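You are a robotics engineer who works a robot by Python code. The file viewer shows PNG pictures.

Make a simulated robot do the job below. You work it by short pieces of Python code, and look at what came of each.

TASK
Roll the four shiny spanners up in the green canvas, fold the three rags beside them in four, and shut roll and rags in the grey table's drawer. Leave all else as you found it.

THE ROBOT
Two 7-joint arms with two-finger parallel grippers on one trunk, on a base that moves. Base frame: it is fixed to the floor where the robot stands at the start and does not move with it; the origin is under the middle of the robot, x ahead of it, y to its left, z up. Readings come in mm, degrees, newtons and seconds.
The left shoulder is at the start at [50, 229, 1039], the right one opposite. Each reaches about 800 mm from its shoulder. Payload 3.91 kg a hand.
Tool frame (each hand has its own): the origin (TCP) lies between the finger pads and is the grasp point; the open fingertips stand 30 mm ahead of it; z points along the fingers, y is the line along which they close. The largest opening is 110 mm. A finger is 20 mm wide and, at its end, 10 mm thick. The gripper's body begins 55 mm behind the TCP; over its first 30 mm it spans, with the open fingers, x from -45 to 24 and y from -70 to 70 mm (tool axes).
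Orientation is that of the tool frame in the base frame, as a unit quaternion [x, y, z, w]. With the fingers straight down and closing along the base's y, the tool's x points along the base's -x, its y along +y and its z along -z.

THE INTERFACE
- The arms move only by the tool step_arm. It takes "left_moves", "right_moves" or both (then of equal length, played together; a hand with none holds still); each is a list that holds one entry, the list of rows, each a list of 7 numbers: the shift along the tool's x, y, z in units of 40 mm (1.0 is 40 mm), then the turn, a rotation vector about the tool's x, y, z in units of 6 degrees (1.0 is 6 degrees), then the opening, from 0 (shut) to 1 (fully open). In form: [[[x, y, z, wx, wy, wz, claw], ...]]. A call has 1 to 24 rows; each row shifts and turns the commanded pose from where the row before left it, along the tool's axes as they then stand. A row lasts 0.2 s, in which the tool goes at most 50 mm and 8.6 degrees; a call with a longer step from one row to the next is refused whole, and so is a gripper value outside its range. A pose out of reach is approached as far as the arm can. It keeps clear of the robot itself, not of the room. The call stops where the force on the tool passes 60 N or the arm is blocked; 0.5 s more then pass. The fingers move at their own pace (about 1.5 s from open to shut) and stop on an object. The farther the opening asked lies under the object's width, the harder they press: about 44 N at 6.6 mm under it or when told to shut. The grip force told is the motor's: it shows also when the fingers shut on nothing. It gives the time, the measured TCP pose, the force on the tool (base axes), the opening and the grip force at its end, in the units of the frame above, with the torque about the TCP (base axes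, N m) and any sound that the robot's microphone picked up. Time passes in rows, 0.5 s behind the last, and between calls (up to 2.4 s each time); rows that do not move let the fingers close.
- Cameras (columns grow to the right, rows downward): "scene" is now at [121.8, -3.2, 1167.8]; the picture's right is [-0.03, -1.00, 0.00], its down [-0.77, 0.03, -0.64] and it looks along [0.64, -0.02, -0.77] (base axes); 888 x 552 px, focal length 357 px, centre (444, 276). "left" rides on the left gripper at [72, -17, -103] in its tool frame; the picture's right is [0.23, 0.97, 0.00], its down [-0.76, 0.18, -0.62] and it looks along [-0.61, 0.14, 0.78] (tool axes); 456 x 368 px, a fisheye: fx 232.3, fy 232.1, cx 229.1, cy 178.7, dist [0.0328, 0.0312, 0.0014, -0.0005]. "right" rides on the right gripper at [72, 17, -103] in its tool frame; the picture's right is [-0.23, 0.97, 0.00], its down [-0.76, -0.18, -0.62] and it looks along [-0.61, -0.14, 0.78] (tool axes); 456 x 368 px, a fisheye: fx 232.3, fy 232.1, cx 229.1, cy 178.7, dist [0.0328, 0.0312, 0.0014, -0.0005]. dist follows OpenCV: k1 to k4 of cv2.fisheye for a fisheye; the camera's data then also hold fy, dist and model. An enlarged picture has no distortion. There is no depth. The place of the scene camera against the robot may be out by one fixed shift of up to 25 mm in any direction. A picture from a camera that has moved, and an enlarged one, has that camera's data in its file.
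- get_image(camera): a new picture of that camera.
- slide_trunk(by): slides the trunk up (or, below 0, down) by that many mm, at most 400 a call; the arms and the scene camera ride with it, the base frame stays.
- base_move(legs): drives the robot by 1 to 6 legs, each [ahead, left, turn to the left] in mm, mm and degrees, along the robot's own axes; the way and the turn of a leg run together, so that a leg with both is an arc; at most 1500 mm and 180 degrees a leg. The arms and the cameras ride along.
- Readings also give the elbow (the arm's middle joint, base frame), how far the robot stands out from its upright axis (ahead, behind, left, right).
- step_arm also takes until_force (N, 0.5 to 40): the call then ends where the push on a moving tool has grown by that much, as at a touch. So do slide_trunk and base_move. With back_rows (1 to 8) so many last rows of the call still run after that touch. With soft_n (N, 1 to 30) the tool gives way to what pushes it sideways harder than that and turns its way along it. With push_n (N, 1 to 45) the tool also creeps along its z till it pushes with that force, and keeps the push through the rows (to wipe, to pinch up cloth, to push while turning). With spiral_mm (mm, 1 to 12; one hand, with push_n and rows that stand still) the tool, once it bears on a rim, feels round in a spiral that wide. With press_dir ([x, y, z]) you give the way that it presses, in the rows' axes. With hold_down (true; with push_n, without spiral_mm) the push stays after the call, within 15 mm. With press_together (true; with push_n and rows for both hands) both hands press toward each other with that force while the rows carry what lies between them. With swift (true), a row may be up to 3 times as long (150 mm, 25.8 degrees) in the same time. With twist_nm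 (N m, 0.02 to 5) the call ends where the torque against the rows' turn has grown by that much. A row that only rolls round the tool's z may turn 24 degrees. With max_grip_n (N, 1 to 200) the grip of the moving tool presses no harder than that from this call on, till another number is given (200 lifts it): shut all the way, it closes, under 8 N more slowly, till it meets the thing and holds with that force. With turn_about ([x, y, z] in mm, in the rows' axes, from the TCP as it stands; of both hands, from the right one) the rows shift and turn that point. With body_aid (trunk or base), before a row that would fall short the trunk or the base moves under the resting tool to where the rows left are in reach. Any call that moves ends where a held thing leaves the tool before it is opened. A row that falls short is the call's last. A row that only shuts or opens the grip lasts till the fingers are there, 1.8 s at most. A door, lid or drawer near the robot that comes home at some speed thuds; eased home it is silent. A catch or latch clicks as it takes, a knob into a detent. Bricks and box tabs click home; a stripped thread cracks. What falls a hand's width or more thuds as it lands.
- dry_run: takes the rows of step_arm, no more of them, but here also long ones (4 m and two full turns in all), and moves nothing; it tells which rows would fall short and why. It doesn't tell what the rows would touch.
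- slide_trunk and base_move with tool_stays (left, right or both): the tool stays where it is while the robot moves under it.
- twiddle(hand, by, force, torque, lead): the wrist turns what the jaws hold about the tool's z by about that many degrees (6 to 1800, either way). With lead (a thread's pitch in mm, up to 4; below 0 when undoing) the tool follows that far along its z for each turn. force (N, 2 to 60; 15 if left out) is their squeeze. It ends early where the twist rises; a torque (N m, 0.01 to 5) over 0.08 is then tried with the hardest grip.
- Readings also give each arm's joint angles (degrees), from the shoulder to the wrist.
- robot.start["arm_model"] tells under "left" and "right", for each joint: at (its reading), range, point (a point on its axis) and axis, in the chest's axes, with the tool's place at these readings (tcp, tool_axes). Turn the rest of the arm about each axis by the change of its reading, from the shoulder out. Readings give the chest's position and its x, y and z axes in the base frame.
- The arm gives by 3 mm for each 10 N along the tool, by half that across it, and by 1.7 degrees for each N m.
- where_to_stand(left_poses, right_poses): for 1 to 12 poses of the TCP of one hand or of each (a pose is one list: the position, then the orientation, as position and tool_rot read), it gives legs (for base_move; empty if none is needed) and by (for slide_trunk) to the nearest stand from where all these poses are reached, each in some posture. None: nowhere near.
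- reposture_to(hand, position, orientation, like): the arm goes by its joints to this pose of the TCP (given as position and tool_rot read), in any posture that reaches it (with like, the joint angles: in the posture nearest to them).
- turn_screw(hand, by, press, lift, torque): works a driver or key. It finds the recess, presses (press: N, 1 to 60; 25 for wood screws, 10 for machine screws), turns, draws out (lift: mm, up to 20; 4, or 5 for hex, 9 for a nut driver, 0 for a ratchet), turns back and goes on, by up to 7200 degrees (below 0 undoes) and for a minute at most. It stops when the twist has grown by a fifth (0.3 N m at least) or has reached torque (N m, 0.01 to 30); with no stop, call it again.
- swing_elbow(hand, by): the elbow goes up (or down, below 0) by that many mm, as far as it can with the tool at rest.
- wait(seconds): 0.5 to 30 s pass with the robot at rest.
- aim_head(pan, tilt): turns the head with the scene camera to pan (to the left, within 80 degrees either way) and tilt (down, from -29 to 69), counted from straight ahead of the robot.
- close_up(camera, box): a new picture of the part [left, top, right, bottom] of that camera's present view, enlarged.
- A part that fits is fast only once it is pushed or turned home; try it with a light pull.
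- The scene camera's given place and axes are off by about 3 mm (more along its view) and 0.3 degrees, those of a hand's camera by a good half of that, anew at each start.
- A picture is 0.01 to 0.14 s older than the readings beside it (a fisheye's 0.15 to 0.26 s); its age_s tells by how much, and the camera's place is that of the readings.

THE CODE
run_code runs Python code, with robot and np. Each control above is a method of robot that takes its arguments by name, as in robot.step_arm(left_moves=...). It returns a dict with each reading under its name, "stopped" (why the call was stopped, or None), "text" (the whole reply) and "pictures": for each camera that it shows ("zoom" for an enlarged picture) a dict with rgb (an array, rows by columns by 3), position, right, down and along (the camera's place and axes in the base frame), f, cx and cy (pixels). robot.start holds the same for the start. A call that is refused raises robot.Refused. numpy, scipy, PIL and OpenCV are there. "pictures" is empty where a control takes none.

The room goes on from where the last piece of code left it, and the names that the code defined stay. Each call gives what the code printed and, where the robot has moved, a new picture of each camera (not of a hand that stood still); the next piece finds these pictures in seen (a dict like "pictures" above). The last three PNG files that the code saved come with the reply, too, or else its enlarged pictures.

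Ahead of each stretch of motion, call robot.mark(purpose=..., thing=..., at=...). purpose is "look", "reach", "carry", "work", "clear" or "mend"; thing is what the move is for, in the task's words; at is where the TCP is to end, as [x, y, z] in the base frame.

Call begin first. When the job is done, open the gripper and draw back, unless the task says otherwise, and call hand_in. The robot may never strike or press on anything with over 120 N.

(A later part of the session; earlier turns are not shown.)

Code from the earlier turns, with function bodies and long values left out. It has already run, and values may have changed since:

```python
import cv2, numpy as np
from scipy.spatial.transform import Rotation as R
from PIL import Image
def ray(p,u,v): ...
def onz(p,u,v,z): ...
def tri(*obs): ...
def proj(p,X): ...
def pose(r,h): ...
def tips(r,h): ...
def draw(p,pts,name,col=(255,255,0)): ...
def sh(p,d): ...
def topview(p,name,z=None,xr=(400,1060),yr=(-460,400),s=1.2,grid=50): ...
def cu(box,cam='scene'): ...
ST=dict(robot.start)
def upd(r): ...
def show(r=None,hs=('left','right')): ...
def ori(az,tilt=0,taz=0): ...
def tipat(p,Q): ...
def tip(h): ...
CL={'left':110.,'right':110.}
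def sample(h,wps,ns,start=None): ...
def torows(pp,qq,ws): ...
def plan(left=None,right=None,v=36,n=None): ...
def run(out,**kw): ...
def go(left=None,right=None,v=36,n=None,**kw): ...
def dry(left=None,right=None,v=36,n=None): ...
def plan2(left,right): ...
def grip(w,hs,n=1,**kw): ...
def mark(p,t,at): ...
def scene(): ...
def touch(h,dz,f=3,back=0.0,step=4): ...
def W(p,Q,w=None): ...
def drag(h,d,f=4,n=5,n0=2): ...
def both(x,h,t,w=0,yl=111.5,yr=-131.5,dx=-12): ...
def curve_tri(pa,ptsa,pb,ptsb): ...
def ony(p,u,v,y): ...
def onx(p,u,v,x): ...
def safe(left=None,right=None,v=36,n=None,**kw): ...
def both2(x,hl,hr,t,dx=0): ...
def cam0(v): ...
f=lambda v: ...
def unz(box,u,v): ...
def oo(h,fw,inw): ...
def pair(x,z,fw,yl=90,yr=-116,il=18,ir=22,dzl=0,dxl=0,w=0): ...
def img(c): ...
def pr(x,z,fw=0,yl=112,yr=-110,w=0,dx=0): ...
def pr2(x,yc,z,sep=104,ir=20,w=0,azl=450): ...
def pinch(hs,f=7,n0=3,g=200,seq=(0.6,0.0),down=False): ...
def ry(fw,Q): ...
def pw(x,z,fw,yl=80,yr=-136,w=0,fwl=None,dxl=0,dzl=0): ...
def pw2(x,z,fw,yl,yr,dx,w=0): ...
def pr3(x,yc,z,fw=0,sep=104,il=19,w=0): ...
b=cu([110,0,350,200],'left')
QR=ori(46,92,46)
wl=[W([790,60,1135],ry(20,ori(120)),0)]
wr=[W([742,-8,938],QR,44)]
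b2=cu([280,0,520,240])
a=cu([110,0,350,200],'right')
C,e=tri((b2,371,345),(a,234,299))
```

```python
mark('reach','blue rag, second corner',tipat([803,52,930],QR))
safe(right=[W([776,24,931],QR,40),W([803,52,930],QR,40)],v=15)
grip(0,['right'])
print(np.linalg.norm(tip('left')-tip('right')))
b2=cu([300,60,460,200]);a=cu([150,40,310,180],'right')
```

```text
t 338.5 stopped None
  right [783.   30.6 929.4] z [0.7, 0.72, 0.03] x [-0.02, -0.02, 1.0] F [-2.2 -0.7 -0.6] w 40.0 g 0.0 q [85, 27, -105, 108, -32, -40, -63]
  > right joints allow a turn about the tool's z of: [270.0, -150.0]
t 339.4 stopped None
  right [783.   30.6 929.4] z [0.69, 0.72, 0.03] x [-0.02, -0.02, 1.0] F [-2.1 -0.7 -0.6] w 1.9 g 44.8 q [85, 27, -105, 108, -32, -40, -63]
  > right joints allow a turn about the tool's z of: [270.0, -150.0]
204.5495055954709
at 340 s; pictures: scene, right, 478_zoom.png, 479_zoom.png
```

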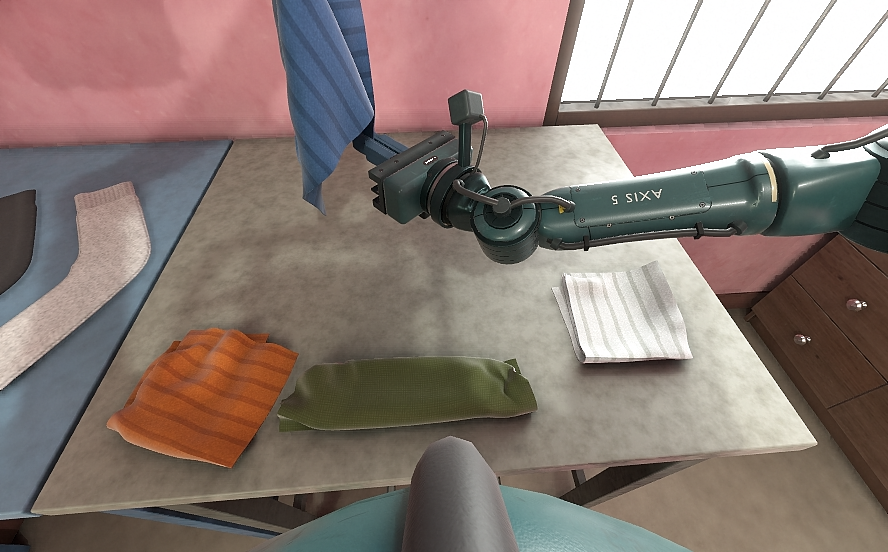

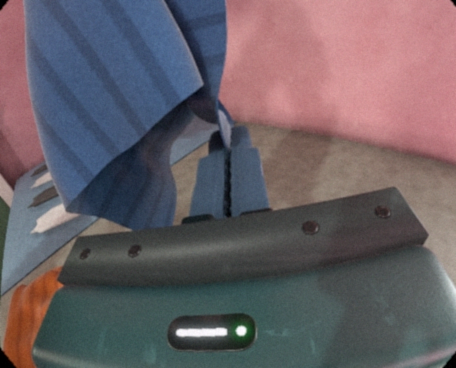

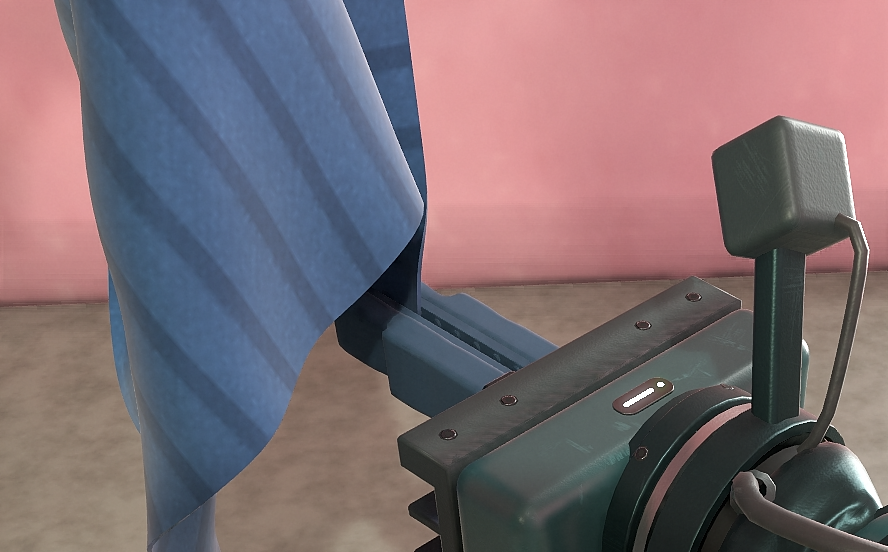

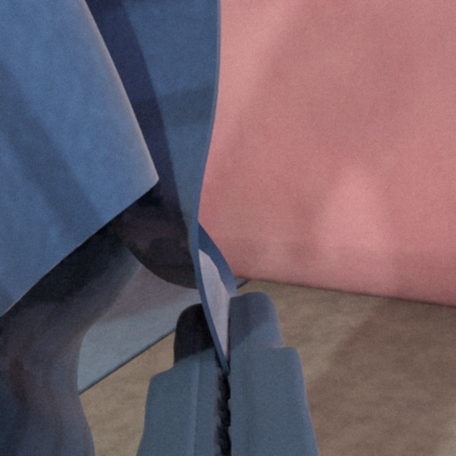

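```python
import inspect
show()
```

```text
t 339.4 stopped None
  left [ 780.    60.2 1162.6] z [0.34, 0.0, -0.94] x [-0.46, 0.87, -0.17] F [ 0.2 -0.7 -0.5] w 2.2 g 15.2 q [147, 13, -126, 70, -47, 83, 161]
  right [783.   30.6 929.4] z [0.69, 0.72, 0.03] x [-0.02, -0.02, 1.0] F [-2.1 -0.7 -0.6] w 1.9 g 44.8 q [85, 27, -105, 108, -32, -40, -63]
  > right joints allow a turn about the tool's z of: [270.0, -150.0]
at 340 s; pictures: none, as the robot has not moved
```

```python
ps={c:img(c) for c in ('scene','left','right')}
Image.fromarray(ps['scene']['rgb']).resize((1332,828)).save('s.png')
Image.fromarray(np.hstack([ps['left']['rgb'],ps['right']['rgb']])).resize((1368,552)).save('h.png')
print(tip('left'),tip('right'),CL)
```

```text
[ 790.2   60.2 1134.4] [803.8  52.2 930.4] {'left': 0.0, 'right': 0.0}
at 340 s; pictures: s.png, h.png
```

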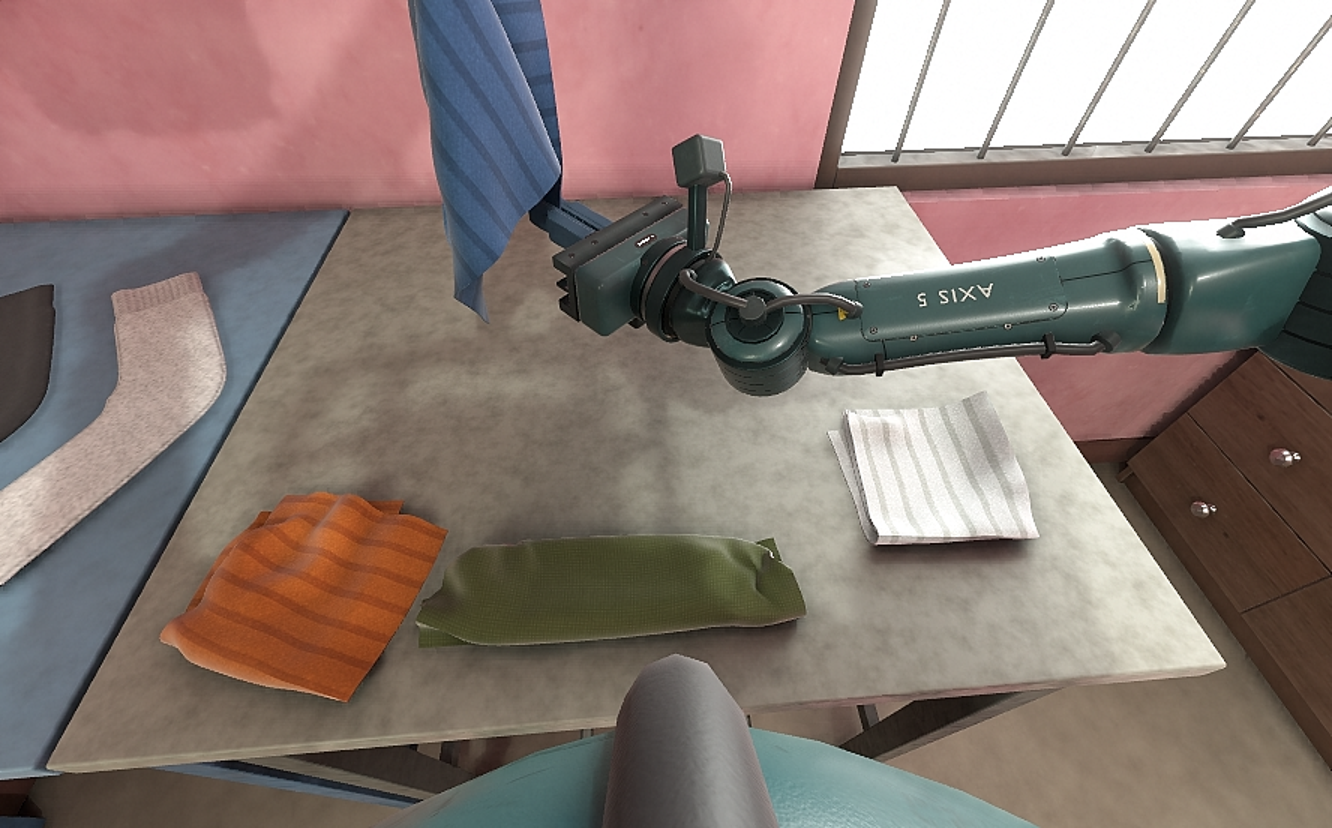

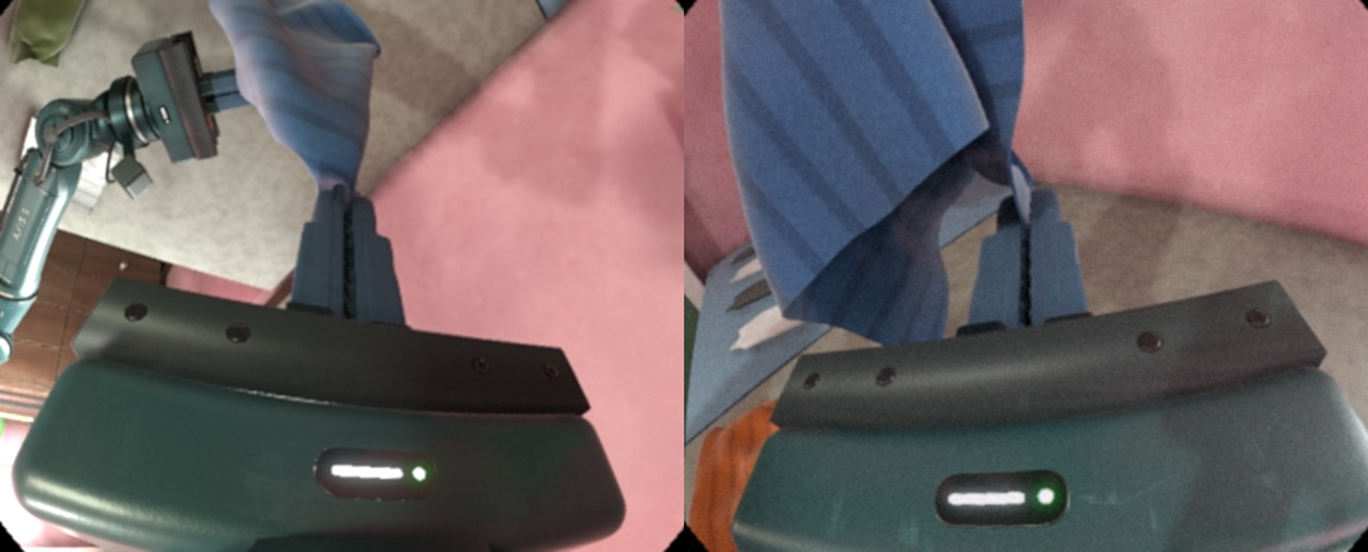

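```python
L=[W([790,72,1100],ry(20,ori(62)),0),W([800,80,1065],ry(20,ori(5)),0)]
Rr=[W([785,-82,968],ry(8,ori(86,42,86)),0),W([800,-129,1065],ry(20,ori(90,4,90)),0)]
def tipsep(L,Rr,**kw):
    out=plan(L,Rr,**kw);res={}
    for h,rows in out.items():
        P,Q=pose(ST,h);T=[]
        for r_ in rows:
            P=P+Q.apply(np.array(r_[:3])*40);Q=Q*R.from_rotvec(np.radians(np.array(r_[3:6])*6));T.append(P+Q.apply([0,0,30]))
        res[h]=np.array(T)
    print(np.round(np.linalg.norm(res['left']-res['right'],axis=1)));return res
res=tipsep(L,Rr)
dry(L,Rr)
```

```text
[201. 197. 195. 194. 196. 199. 202. 203. 201. 198. 196. 196. 200. 204.
 209.]
15 rows: every row is in reach
at 340 s; pictures: scene
```

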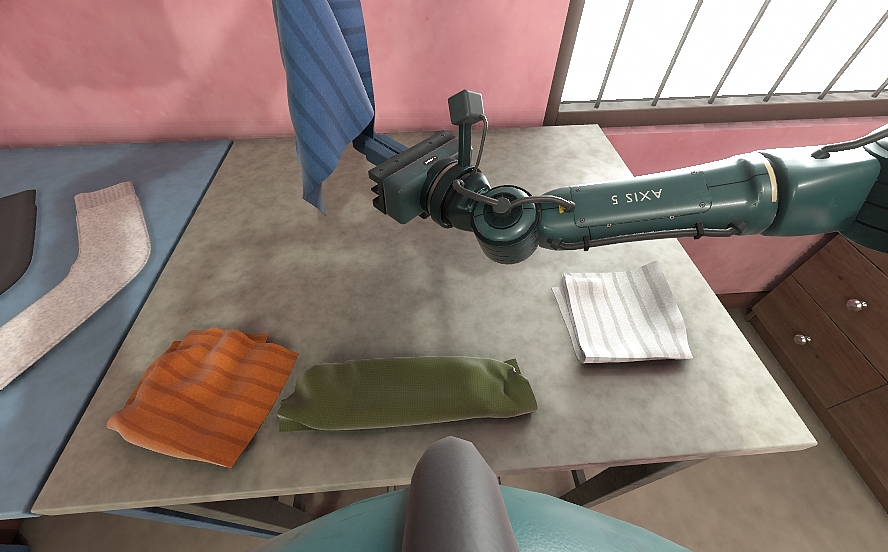

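```python
mark('work','blue rag',Rr[-1][0])
r=safe(L,Rr)
print(tip('left'),tip('right'))
```

```text
t 343.5 stopped None
  left [ 789.5   80.  1093.6] z [0.34, 0.0, -0.94] x [0.94, 0.09, 0.34] F [ 0.1 -1.  -0.2] w 2.2 g 15.6 q [135, 24, -114, 81, -65, 82, 56]
  right [ 789.4 -132.2 1093.4] z [0.34, 0.07, -0.94] x [-0.02, 1.0, 0.06] F [-0.5  0.2 -0.2] w 1.9 g 43.6 q [143, 18, -126, 81, -51, 71, -44]
  > left joints allow a turn about the tool's z of: [230.0, -130.0]
  > right joints allow a turn about the tool's z of: [220.0, -130.0]
[ 799.8   80.1 1065.4] [ 799.7 -130.2 1065.3]
at 344 s; pictures: scene, right, left
```

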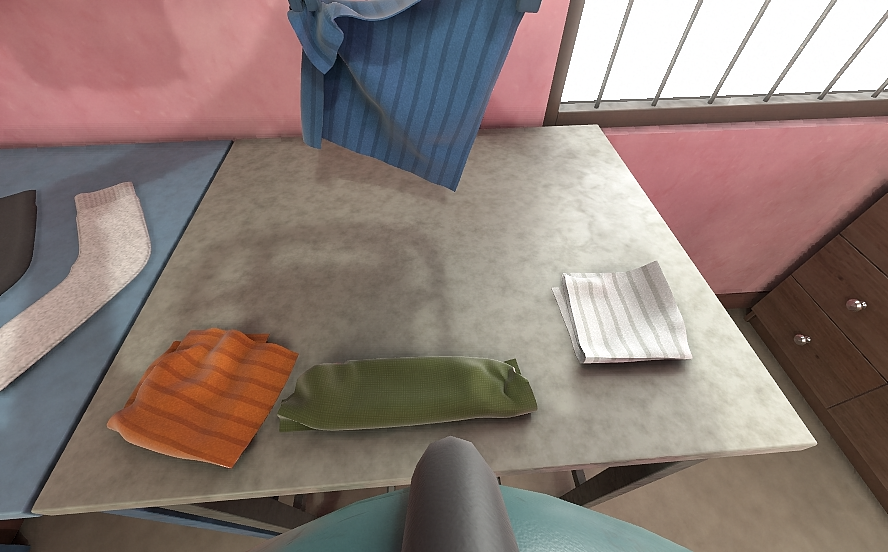

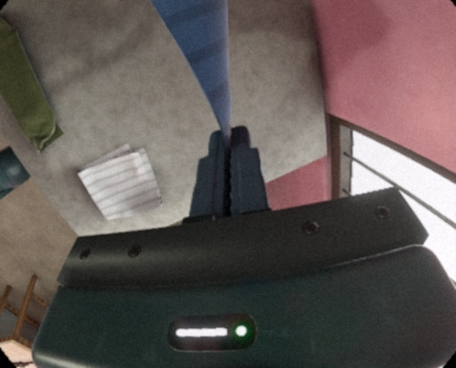

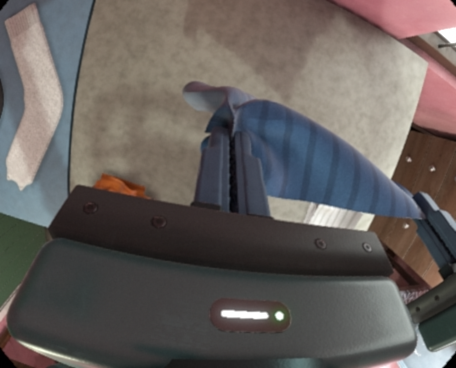

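```python
a=cu([260,0,560,200]);Image.fromarray(a['rgb']).save('a.png')
b=cu([150,50,450,260],'left');Image.fromarray(b['rgb']).save('b.png')
c=cu([100,0,340,190],'right');Image.fromarray(c['rgb']).save('c.png')
```

```text
at 345 s; pictures: a.png, b.png, c.png
```

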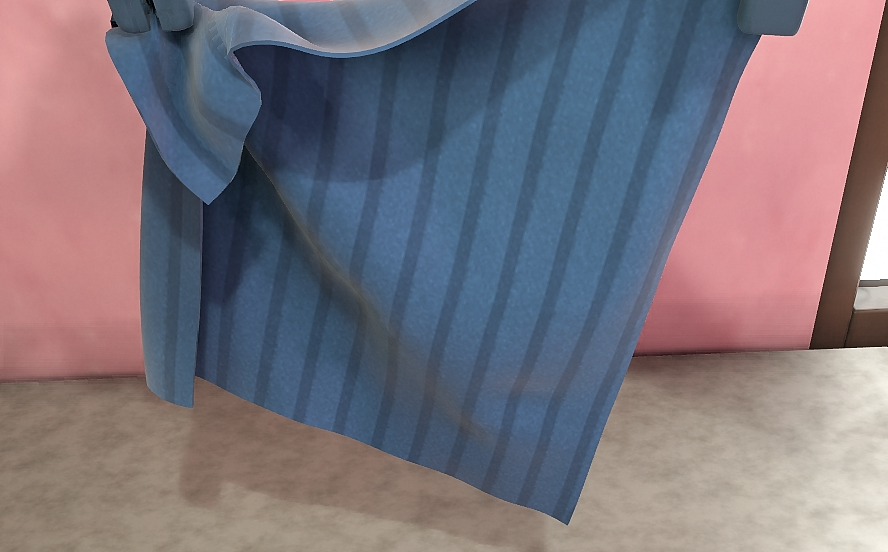

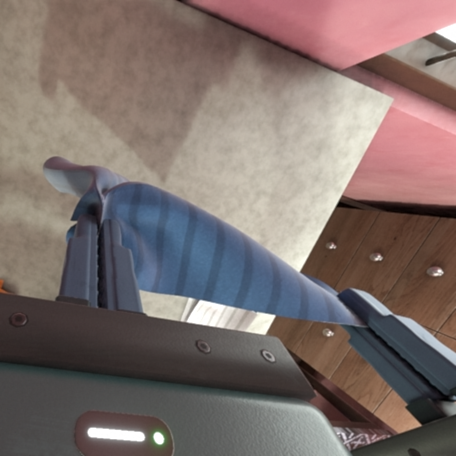

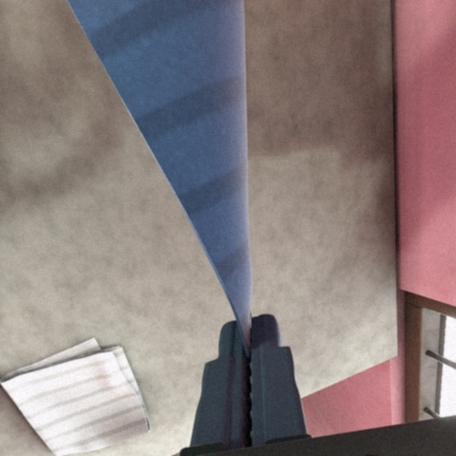

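```python
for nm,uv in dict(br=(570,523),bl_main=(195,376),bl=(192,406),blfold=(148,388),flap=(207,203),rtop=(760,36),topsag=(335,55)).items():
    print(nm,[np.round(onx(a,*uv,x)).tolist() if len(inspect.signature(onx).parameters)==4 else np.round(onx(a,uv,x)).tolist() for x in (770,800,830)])
pl=img('left');pr_=img('right')
for nm,p in dict(br=(800,-110,820),bl=(800,120,860)).items():
    print(nm,proj(pl,np.array([p],float)),proj(pr_,np.array([p],float)),proj(b,np.array([p],float)))
```

```text
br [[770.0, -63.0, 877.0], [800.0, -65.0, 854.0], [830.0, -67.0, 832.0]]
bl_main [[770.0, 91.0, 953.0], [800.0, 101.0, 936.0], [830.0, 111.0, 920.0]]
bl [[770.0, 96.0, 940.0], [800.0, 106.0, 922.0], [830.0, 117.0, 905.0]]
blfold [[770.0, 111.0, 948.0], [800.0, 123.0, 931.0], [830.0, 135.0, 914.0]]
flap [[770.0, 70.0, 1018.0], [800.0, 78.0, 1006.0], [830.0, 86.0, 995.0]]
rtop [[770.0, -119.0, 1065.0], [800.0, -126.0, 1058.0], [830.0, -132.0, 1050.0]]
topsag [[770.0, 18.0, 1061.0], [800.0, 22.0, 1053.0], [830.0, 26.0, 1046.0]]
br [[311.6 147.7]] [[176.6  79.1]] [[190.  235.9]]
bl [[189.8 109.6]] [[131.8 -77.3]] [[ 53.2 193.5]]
at 345 s; pictures: none, as the robot has not moved
```

```python
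l1,r1=pw(628,1054,16,yl=78,yr=-130,dzl=-52)
res=tipsep([l1],[r1],v=30)
mark('work','blue rag',r1[0])
r=safe([l1],[r1],v=30)
print(tip('left'),tip('right'))
```

```text
[210. 210. 211. 211. 212. 214. 214.]
t 346.7 stopped None
  left [ 619.7   77.9 1030.3] z [0.28, -0.0, -0.96] x [0.96, 0.05, 0.27] F [ 0.  -0.9  0.1] w 2.2 g 15.7 q [144, 36, -111, 122, -62, 77, 79]
  right [ 619.6 -131.5 1082.3] z [0.28, 0.07, -0.96] x [-0.02, 1.0, 0.06] F [-0.4  0.4 -0.4] w 1.9 g 43.8 q [152, 33, -113, 114, -52, 77, -20]
  > left joints allow a turn about the tool's z of: [260.0, -110.0]
  > right joints allow a turn about the tool's z of: [200.0, -160.0]
[ 628.    77.8 1001.5] [ 627.9 -129.5 1053.6]
at 347 s; pictures: scene, right, left
```

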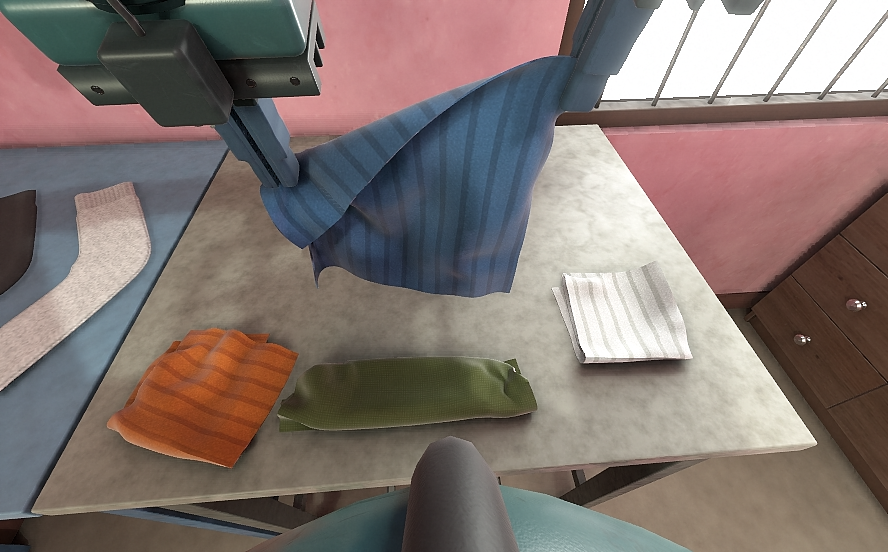

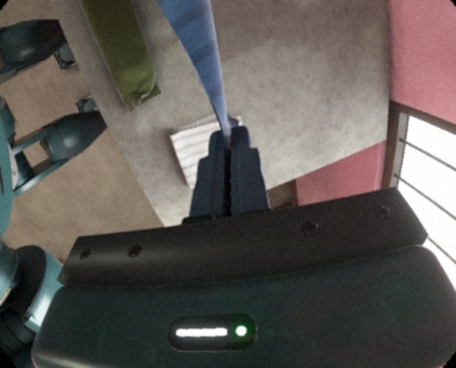

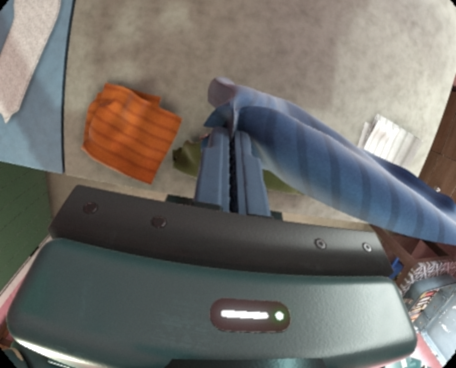

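```python
a=cu([240,40,620,310]);Image.fromarray(a['rgb']).save('a.png')
b=cu([170,50,456,260],'left');Image.fromarray(b['rgb']).save('b.png')
s0=scene()
for nm,uv in dict(br=(511,292),bl=(318,287),blfold=(330,266),flap=(302,248),rtop=(575,57),mid=(450,295)).items():
    print(nm,[np.round(onx(s0,*uv,x)).tolist() for x in (600,630,660,690)])
```

```text
br [[600.0, -107.0, 881.0], [630.0, -118.0, 841.0], [660.0, -128.0, 800.0], [690.0, -139.0, 760.0]]
bl [[600.0, 76.0, 897.0], [630.0, 92.0, 859.0], [660.0, 108.0, 821.0], [690.0, 124.0, 783.0]]
blfold [[600.0, 58.0, 926.0], [630.0, 71.0, 892.0], [660.0, 84.0, 859.0], [690.0, 98.0, 825.0]]
flap [[600.0, 75.0, 949.0], [630.0, 91.0, 919.0], [660.0, 106.0, 888.0], [690.0, 122.0, 858.0]]
rtop [[600.0, -111.0, 1088.0], [630.0, -122.0, 1078.0], [660.0, -134.0, 1067.0], [690.0, -145.0, 1057.0]]
mid [[600.0, -48.0, 879.0], [630.0, -49.0, 838.0], [660.0, -51.0, 798.0], [690.0, -53.0, 757.0]]
at 351 s; pictures: a.png, b.png
```

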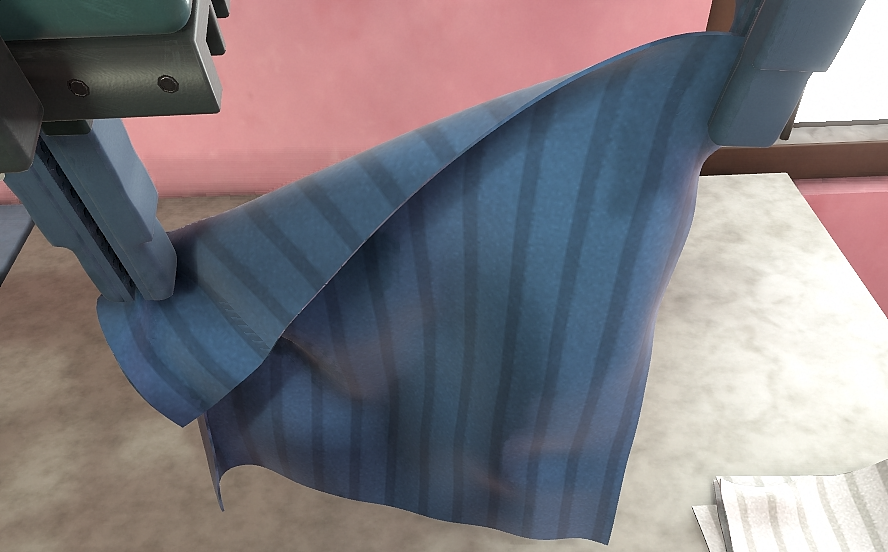

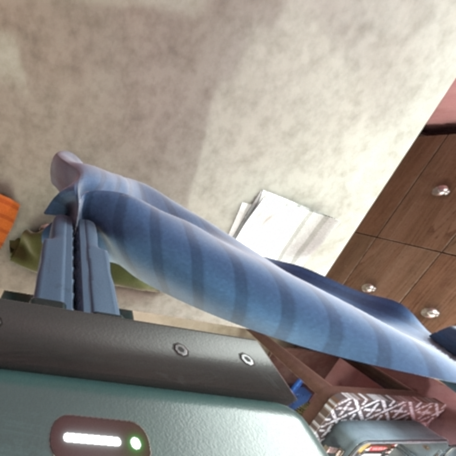

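```python
wp=[pw(642,1018,12,78,-130,dxl=0,dzl=-52),pw(717,950,6,78,-130,dxl=-10,dzl=-50),pw(802,877,0,78,-131,dxl=-26,dzl=-38),pw(867,840,8,78,-131,dxl=-46,dzl=-15),pw(930,824,20,78,-131,dxl=-52,dzl=-4)]
L=[w[0] for w in wp];Rr=[w[1] for w in wp]
res=tipsep(L,Rr,v=24)
mark('work','blue rag',Rr[-1][0])
r=safe(L,Rr,v=24)
print(tip('left'),tip('right'))
s0=scene();topview([s0],'t.png',z=783,xr=(560,1060),yr=(-300,250),s=1.8)
```

```text
[214. 214. 214. 214. 214. 214. 214. 214. 214. 214. 214. 214. 214. 214.
 215. 215. 215. 215.]
t 354.6 stopped None
  left [868.7  78.9 847.8] z [0.34, 0.0, -0.94] x [0.94, 0.05, 0.34] F [ 0.1 -0.6 -0.5] w 2.2 g 16.2 q [110, 18, -125, 76, -81, 56, 58]
  right [ 919.3 -130.7  850.5] z [0.33, 0.08, -0.94] x [-0.03, 1.0, 0.07] F [-0.7  0.1 -0.4] w 1.9 g 44.2 q [105, 10, -126, 56, -67, 55, -51]
  > left joints allow a turn about the tool's z of: [230.0, -120.0]
  > right joints allow a turn about the tool's z of: [230.0, -120.0]
[879.   79.  819.6] [ 929.2 -128.4  822.3]
at 355 s; pictures: scene, right, left, t.png
```

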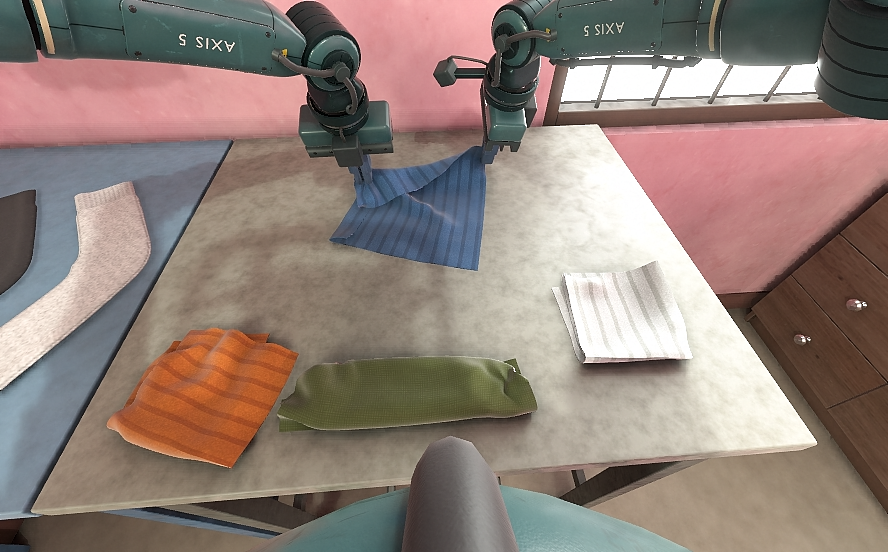

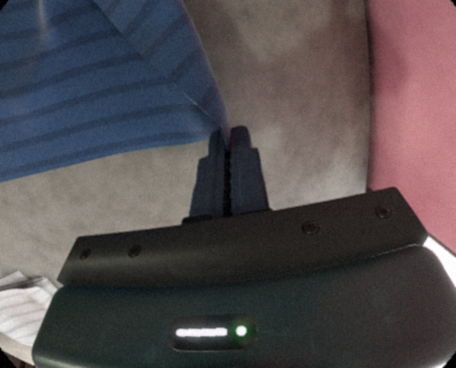

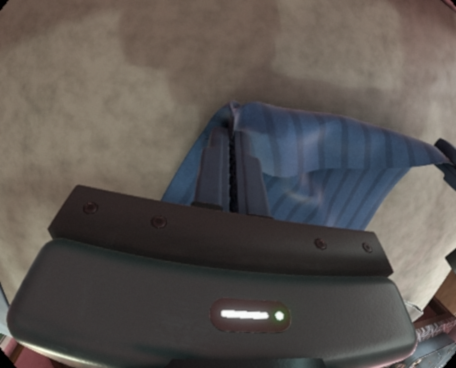

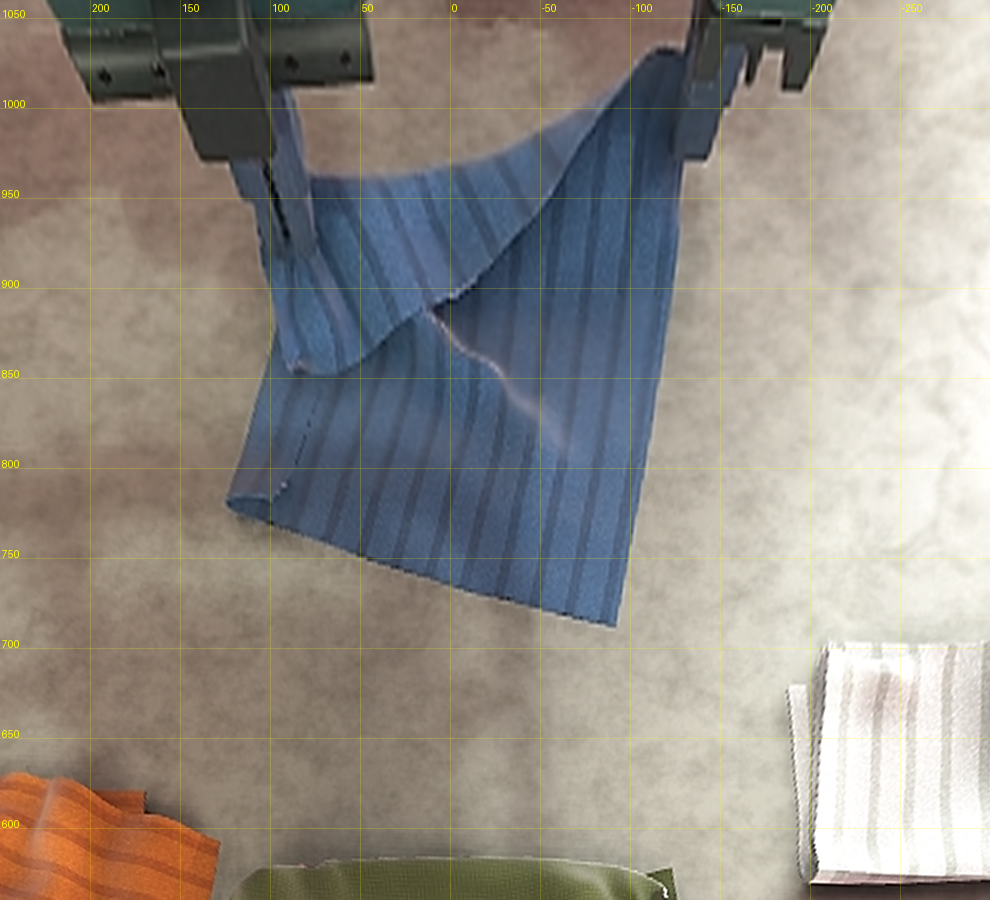

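```python
a=cu([310,130,510,280]);Image.fromarray(a['rgb']).save('a.png')
b=cu([140,70,400,260],'left');Image.fromarray(b['rgb']).save('b.png')
c=cu([0,0,280,200],'right');Image.fromarray(c['rgb']).save('c.png')
```

```text
at 355 s; pictures: a.png, b.png, c.png
```

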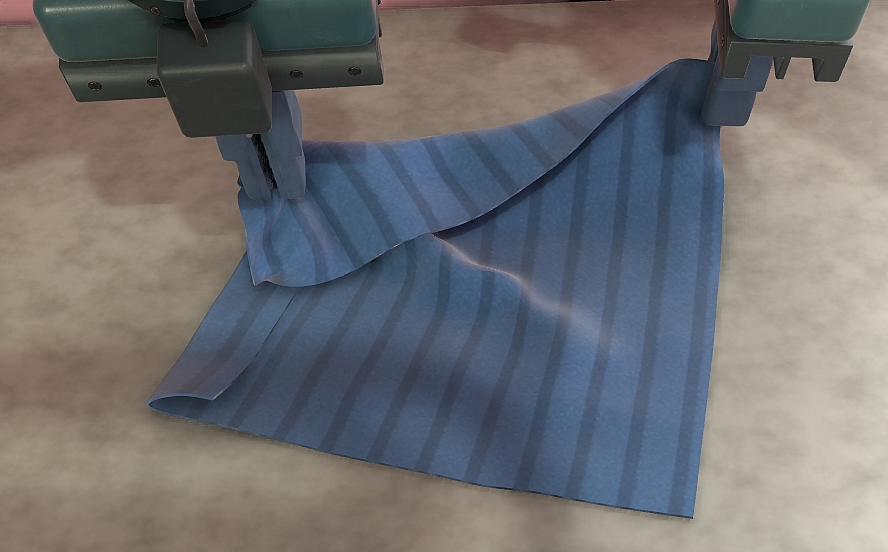

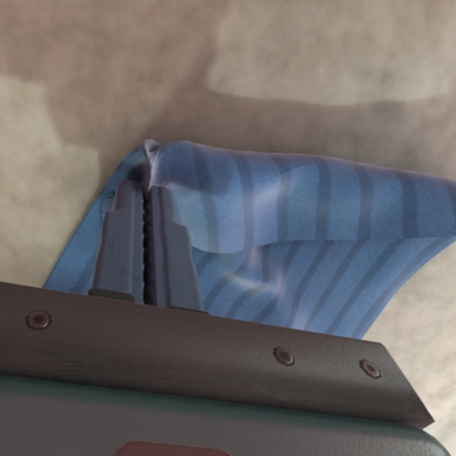

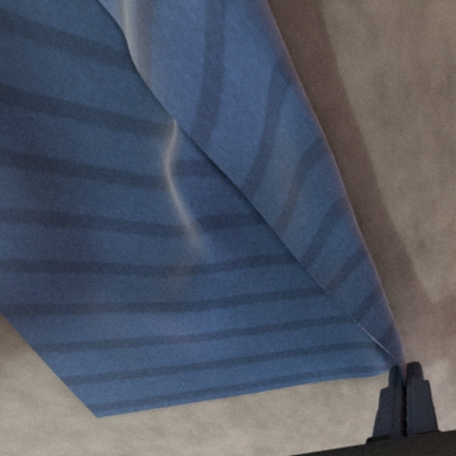

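```python
QL=ori(-50,85,-50)
L=[W([872,84,850],ry(18,ori(0)),22),W([790,110,905],ry(10,ori(-25,35,-50)),40),W([700,45,915],QL,50)]
Rr=[W([922,-127,850],ry(20,ori(90,2,90)),0),W([860,-110,1000],ry(20,ori(90,-4,90)),0),W([795,-95,1140],ry(20,ori(90,-10,90)),0)]
dry(L,Rr,v=28)
```

```text
14 rows: every row is in reach
at 355 s; pictures: scene
```

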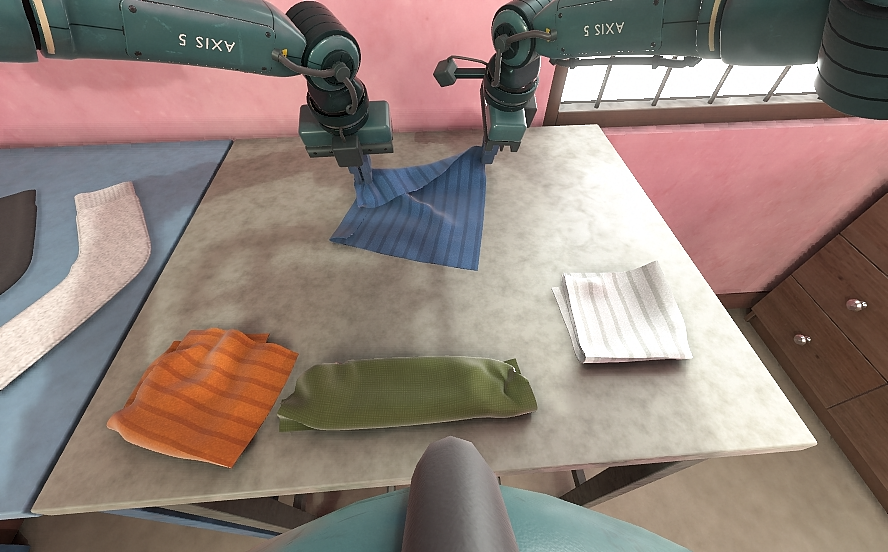

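```python
mark('mend','blue rag',L[-1][0])
grip(22,['left'])
r=safe(L,Rr,v=28)
print(tip('left'),tip('right'))
```

```text
t 355.5 stopped None
  left [868.6  78.8 848.2] z [0.34, 0.0, -0.94] x [0.94, 0.05, 0.34] F [ 0.1 -0.6 -0.5] w 22.3 g 0.0 q [110, 18, -125, 76, -81, 56, 58]
  > left joints allow a turn about the tool's z of: [230.0, -120.0]
t 359.2 stopped None
  left [680.6  67.8 918.1] z [0.64, -0.76, -0.09] x [0.06, -0.07, 1.0] F [ 0.7 -1.1 -0.4] w 50.2 g 0.1 q [30, 64, -48, 135, -162, 15, 45]
  right [ 782.6  -90.  1167.5] z [0.34, -0.17, -0.93] x [0.06, 0.99, -0.16] F [-0.4  0.1 -0.6] w 1.9 g 44.5 q [141, 3, -118, 59, -57, 94, -43]
  > left joints allow a turn about the tool's z of: [220.0, -210.0]
  > right joints allow a turn about the tool's z of: [220.0, -130.0]
[699.7  44.9 915.5] [ 792.8  -95.2 1139.7]
at 359 s; pictures: scene, right, left
```

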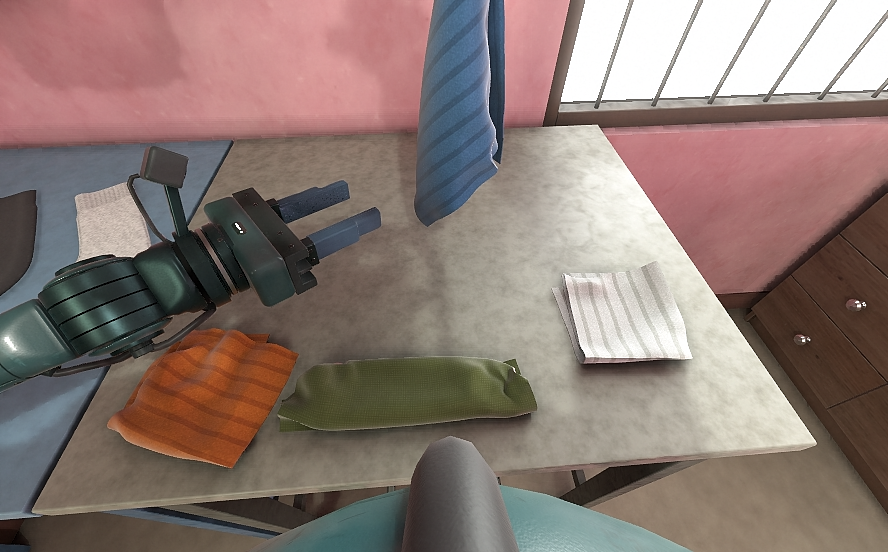

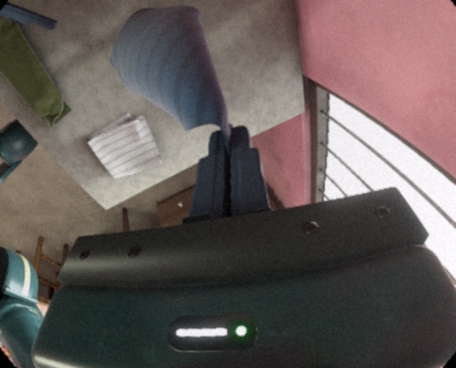

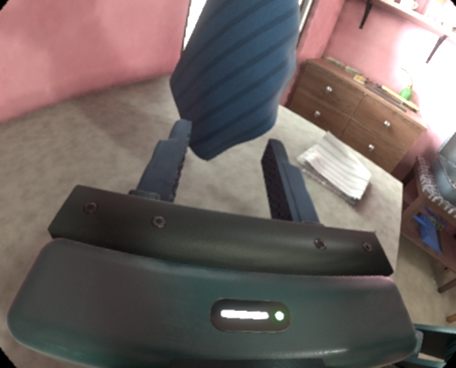

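```python
show()
a=cu([350,0,590,240]);Image.fromarray(a['rgb']).save('a.png')
b=cu([130,0,350,180],'left');Image.fromarray(b['rgb']).save('b.png')
c=cu([80,0,290,170],'right');Image.fromarray(c['rgb']).save('c.png')
```

```text
t 359.2 stopped None
  left [680.6  67.8 918.1] z [0.64, -0.76, -0.09] x [0.06, -0.07, 1.0] F [ 0.7 -1.1 -0.4] w 50.2 g 0.1 q [30, 64, -48, 135, -162, 15, 45]
  right [ 782.6  -90.  1167.5] z [0.34, -0.17, -0.93] x [0.06, 0.99, -0.16] F [-0.4  0.1 -0.6] w 1.9 g 44.5 q [141, 3, -118, 59, -57, 94, -43]
  > left joints allow a turn about the tool's z of: [220.0, -210.0]
  > right joints allow a turn about the tool's z of: [220.0, -130.0]
at 364 s; pictures: a.png, b.png, c.png
```

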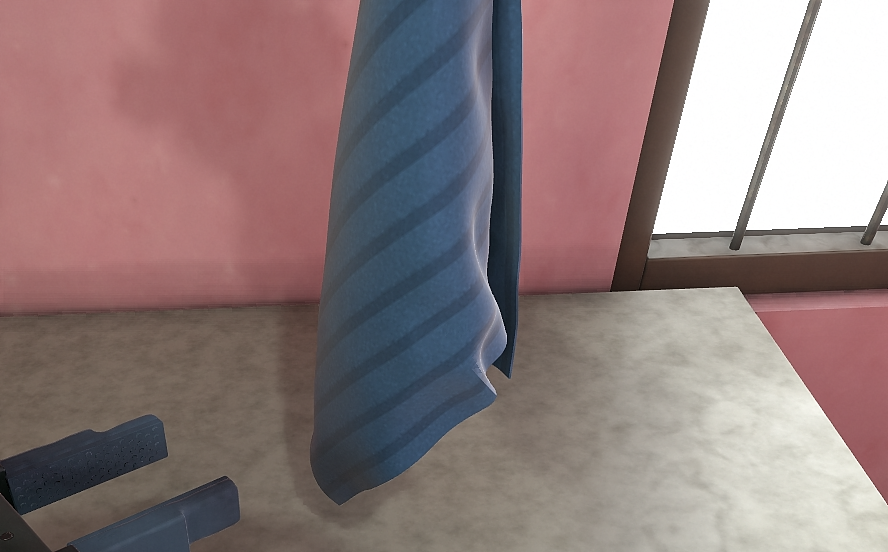

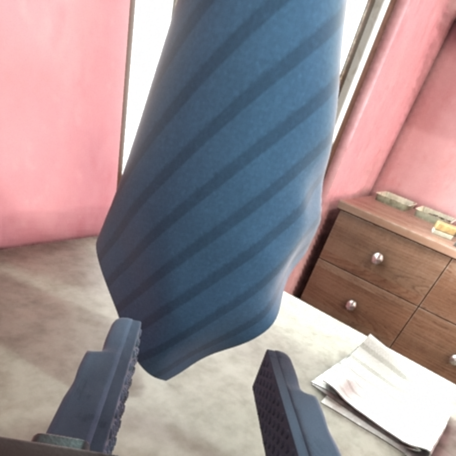

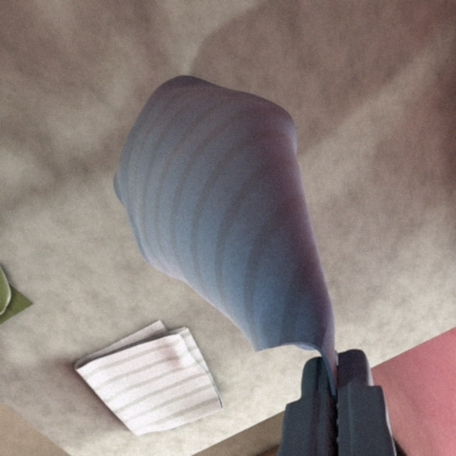

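```python
print('corner',tri((a,497,397),(b,277,315)))
print('bottom',tri((a,340,505),(b,168,379)))
print('side mid',tri((a,425,450),(b,212,353)))
for z in (880,900,920):
    print(z,[np.round(onz(c,*uv,z)).tolist() for uv in [(145,260),(115,190),(185,75),(295,125)]], np.round(onz(a,497,397,z)),np.round(onz(a,512,378,z)),np.round(onz(a,507,345,z)))
```

```text
corner (array([ 744.6, -101.5,  893.4]), [21.5, 21.5])
bottom (array([764.5, -20.2, 828.7]), [2.7, 2.7])
side mid (array([768.1, -67.6, 848.9]), [16.1, 16.1])
880 [[716.0, -103.0, 880.0], [724.0, -52.0, 880.0], [806.0, -7.0, 880.0], [875.0, -54.0, 880.0]] [ 801. -114.  880.] [ 820. -126.  880.] [ 856. -127.  880.]
900 [[719.0, -98.0, 900.0], [727.0, -49.0, 900.0], [804.0, -6.0, 900.0], [870.0, -51.0, 900.0]] [ 772. -109.  900.] [ 790. -119.  900.] [ 823. -121.  900.]
920 [[722.0, -92.0, 920.0], [729.0, -46.0, 920.0], [802.0, -6.0, 920.0], [864.0, -48.0, 920.0]] [ 743. -103.  920.] [ 759. -113.  920.] [ 790. -114.  920.]
at 364 s; pictures: none, as the robot has not moved
```

```python
QL=ori(-22,88,-22)
L=[W([690,40,918],ori(-36,87,-36),50),W([680,25,922],QL,50)]
Rr=[W([770,-85,1140],ori(35,16,-75),0),W([748,-72,1140],ori(-20,9,-120),0)]
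mark('mend','blue rag',Rr[-1][0])
r=safe(L,Rr,v=28)
print(tip('left'),tip('right'))
```

```text
NOT RUN 14 left hand would fall short: row 9, 10, 11, 12, 14 (row 9: joint 4, 5 at its end (1 is at the shoulder); short by 6.0 mm and 2.0 degrees; the last pose is in reach with the trunk moved by 50.0 mm; with body_aid the robot looks for a place from which the rows are in reach)
[699.7  44.9 915.5] [ 792.8  -95.2 1139.7]
at 365 s; pictures: scene
```

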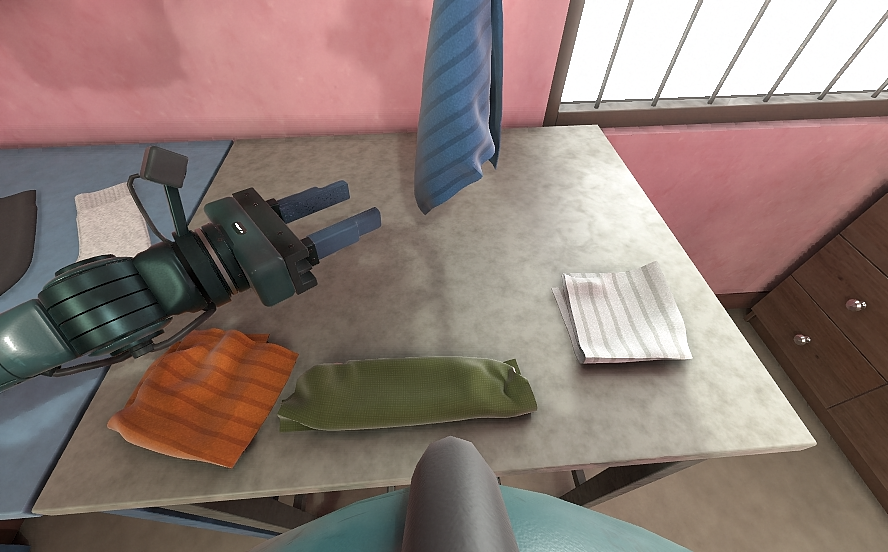

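```python
QL=ori(-46,88,-46)
L=[W([715,40,919],ori(-48,86,-48),50),W([735,35,924],QL,50)]
Rr=[W([782,-90,1138],ori(22,14,-70),0),W([770,-85,1136],ori(-45,5,-135),0)]
mark('mend','blue rag',Rr[-1][0])
r=safe(L,Rr,v=28)
print(tip('left'),tip('right'))
```

```text
t 370.1 stopped None
  left [713.6  57.3 924.8] z [0.7, -0.72, -0.04] x [0.03, -0.02, 1.0] F [ 0.9 -1.3 -0.1] w 50.2 g 0.0 q [20, 48, -33, 131, -146, 24, 20]
  right [ 772.4  -83.1 1165.4] z [-0.06, -0.06, -1.0] x [0.7, -0.71, 0.0] F [-0.1 -0.6  0.3] w 1.9 g 44.2 q [134, -10, -137, 28, -27, 114, 74]
  > left joints allow a turn about the tool's z of: [210.0, -180.0]
  > right joints allow a turn about the tool's z of: [100.0, -250.0]
[734.5  35.8 923.7] [ 770.6  -85.  1135.5]
at 370 s; pictures: scene, right, left
```

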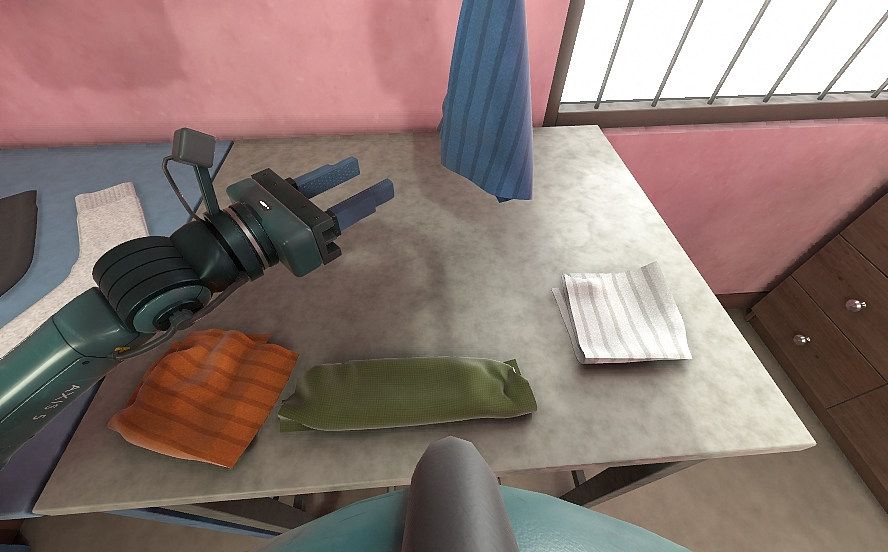

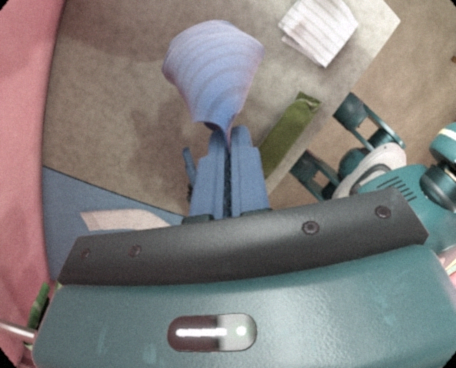

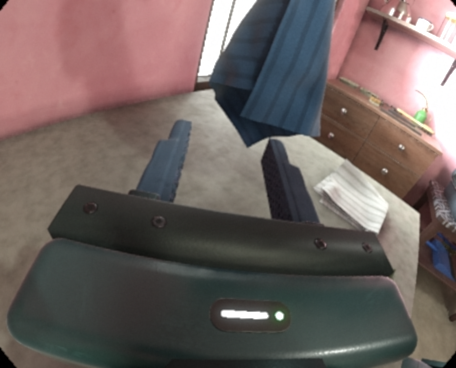

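```python
a=cu([390,20,630,230]);Image.fromarray(a['rgb']).save('a.png')
b=cu([180,0,350,160],'left');Image.fromarray(b['rgb']).save('b.png')
c=cu([140,0,290,150],'right');Image.fromarray(c['rgb']).save('c.png')
```

```text
at 375 s; pictures: a.png, b.png, c.png
```

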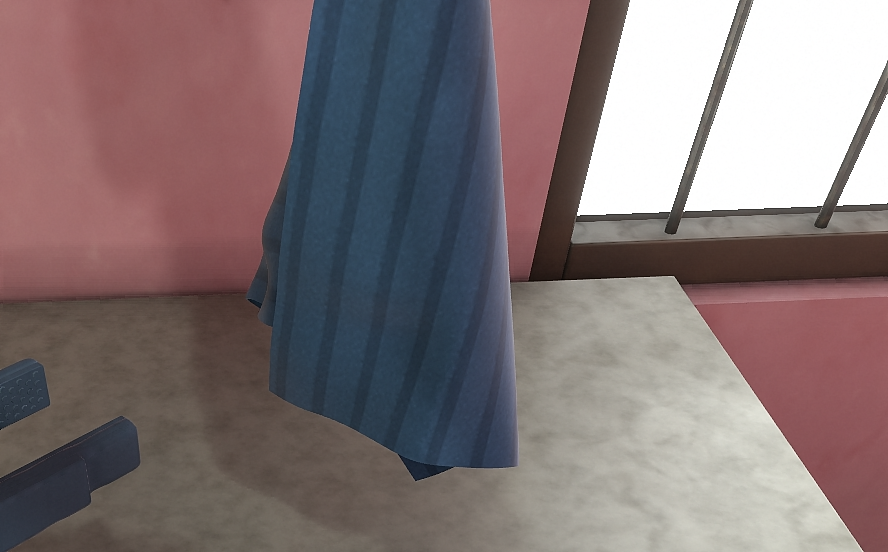

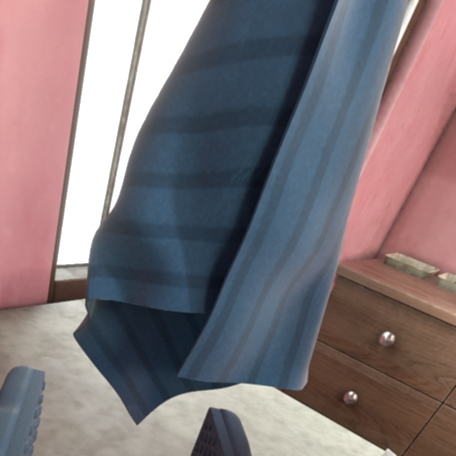

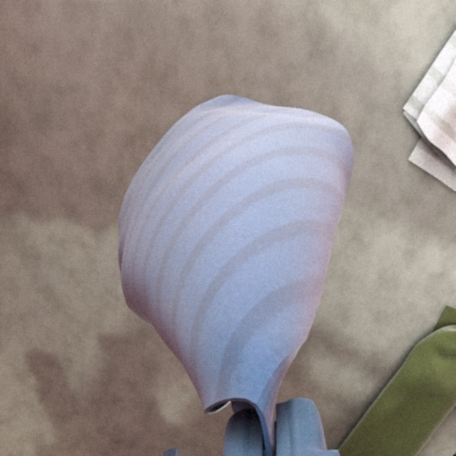

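```python
C,e=tri((a,270,390),(b,178,377));print(C,e)
def onpoly(pa,uv,pb,poly):
    o,d=ray(pa,*uv);ts=np.arange(300,700,0.5);X=o+ts[:,None]*d/np.linalg.norm(d);U=proj(pb,X)
    poly=np.array(poly,float);S=np.concatenate([np.linspace(poly[i],poly[i+1],60) for i in range(len(poly)-1)])
    D=np.linalg.norm(U[:,None]-S[None],axis=2).min(1);i=D.argmin();return np.round(X[i],1),round(D[i],1)
eA=[(178,377),(205,322),(235,255),(270,170),(305,85),(337,0)]
eC=[(178,377),(205,381),(240,383),(300,389)]
for uv in [(272,340),(277,280),(292,150)]: print('A',onpoly(a,uv,b,eA))
for uv in [(300,406),(330,418),(365,435),(400,453)]: print('C',onpoly(a,uv,b,eC))
print(tip('right'),np.linalg.norm(C-tip('right')))
```

```text
[772.2 -46.9 903.1] [4.2, 4.2]
A (array([765.5, -48. , 937.7]), np.float64(0.6))
A (array([764.5, -50. , 965.6]), np.float64(0.3))
A (array([ 764.6,  -55.3, 1015.9]), np.float64(0.3))
C (array([780.7, -62.2, 893.2]), np.float64(4.7))
C (array([779.7, -77. , 886.7]), np.float64(0.1))
C (array([755.7, -91.3, 893.9]), np.float64(0.2))
C (array([ 733.1, -104.3,  900.4]), np.float64(0.3))
[ 770.6  -85.  1135.5] 235.49885946629638
at 375 s; pictures: none, as the robot has not moved
```

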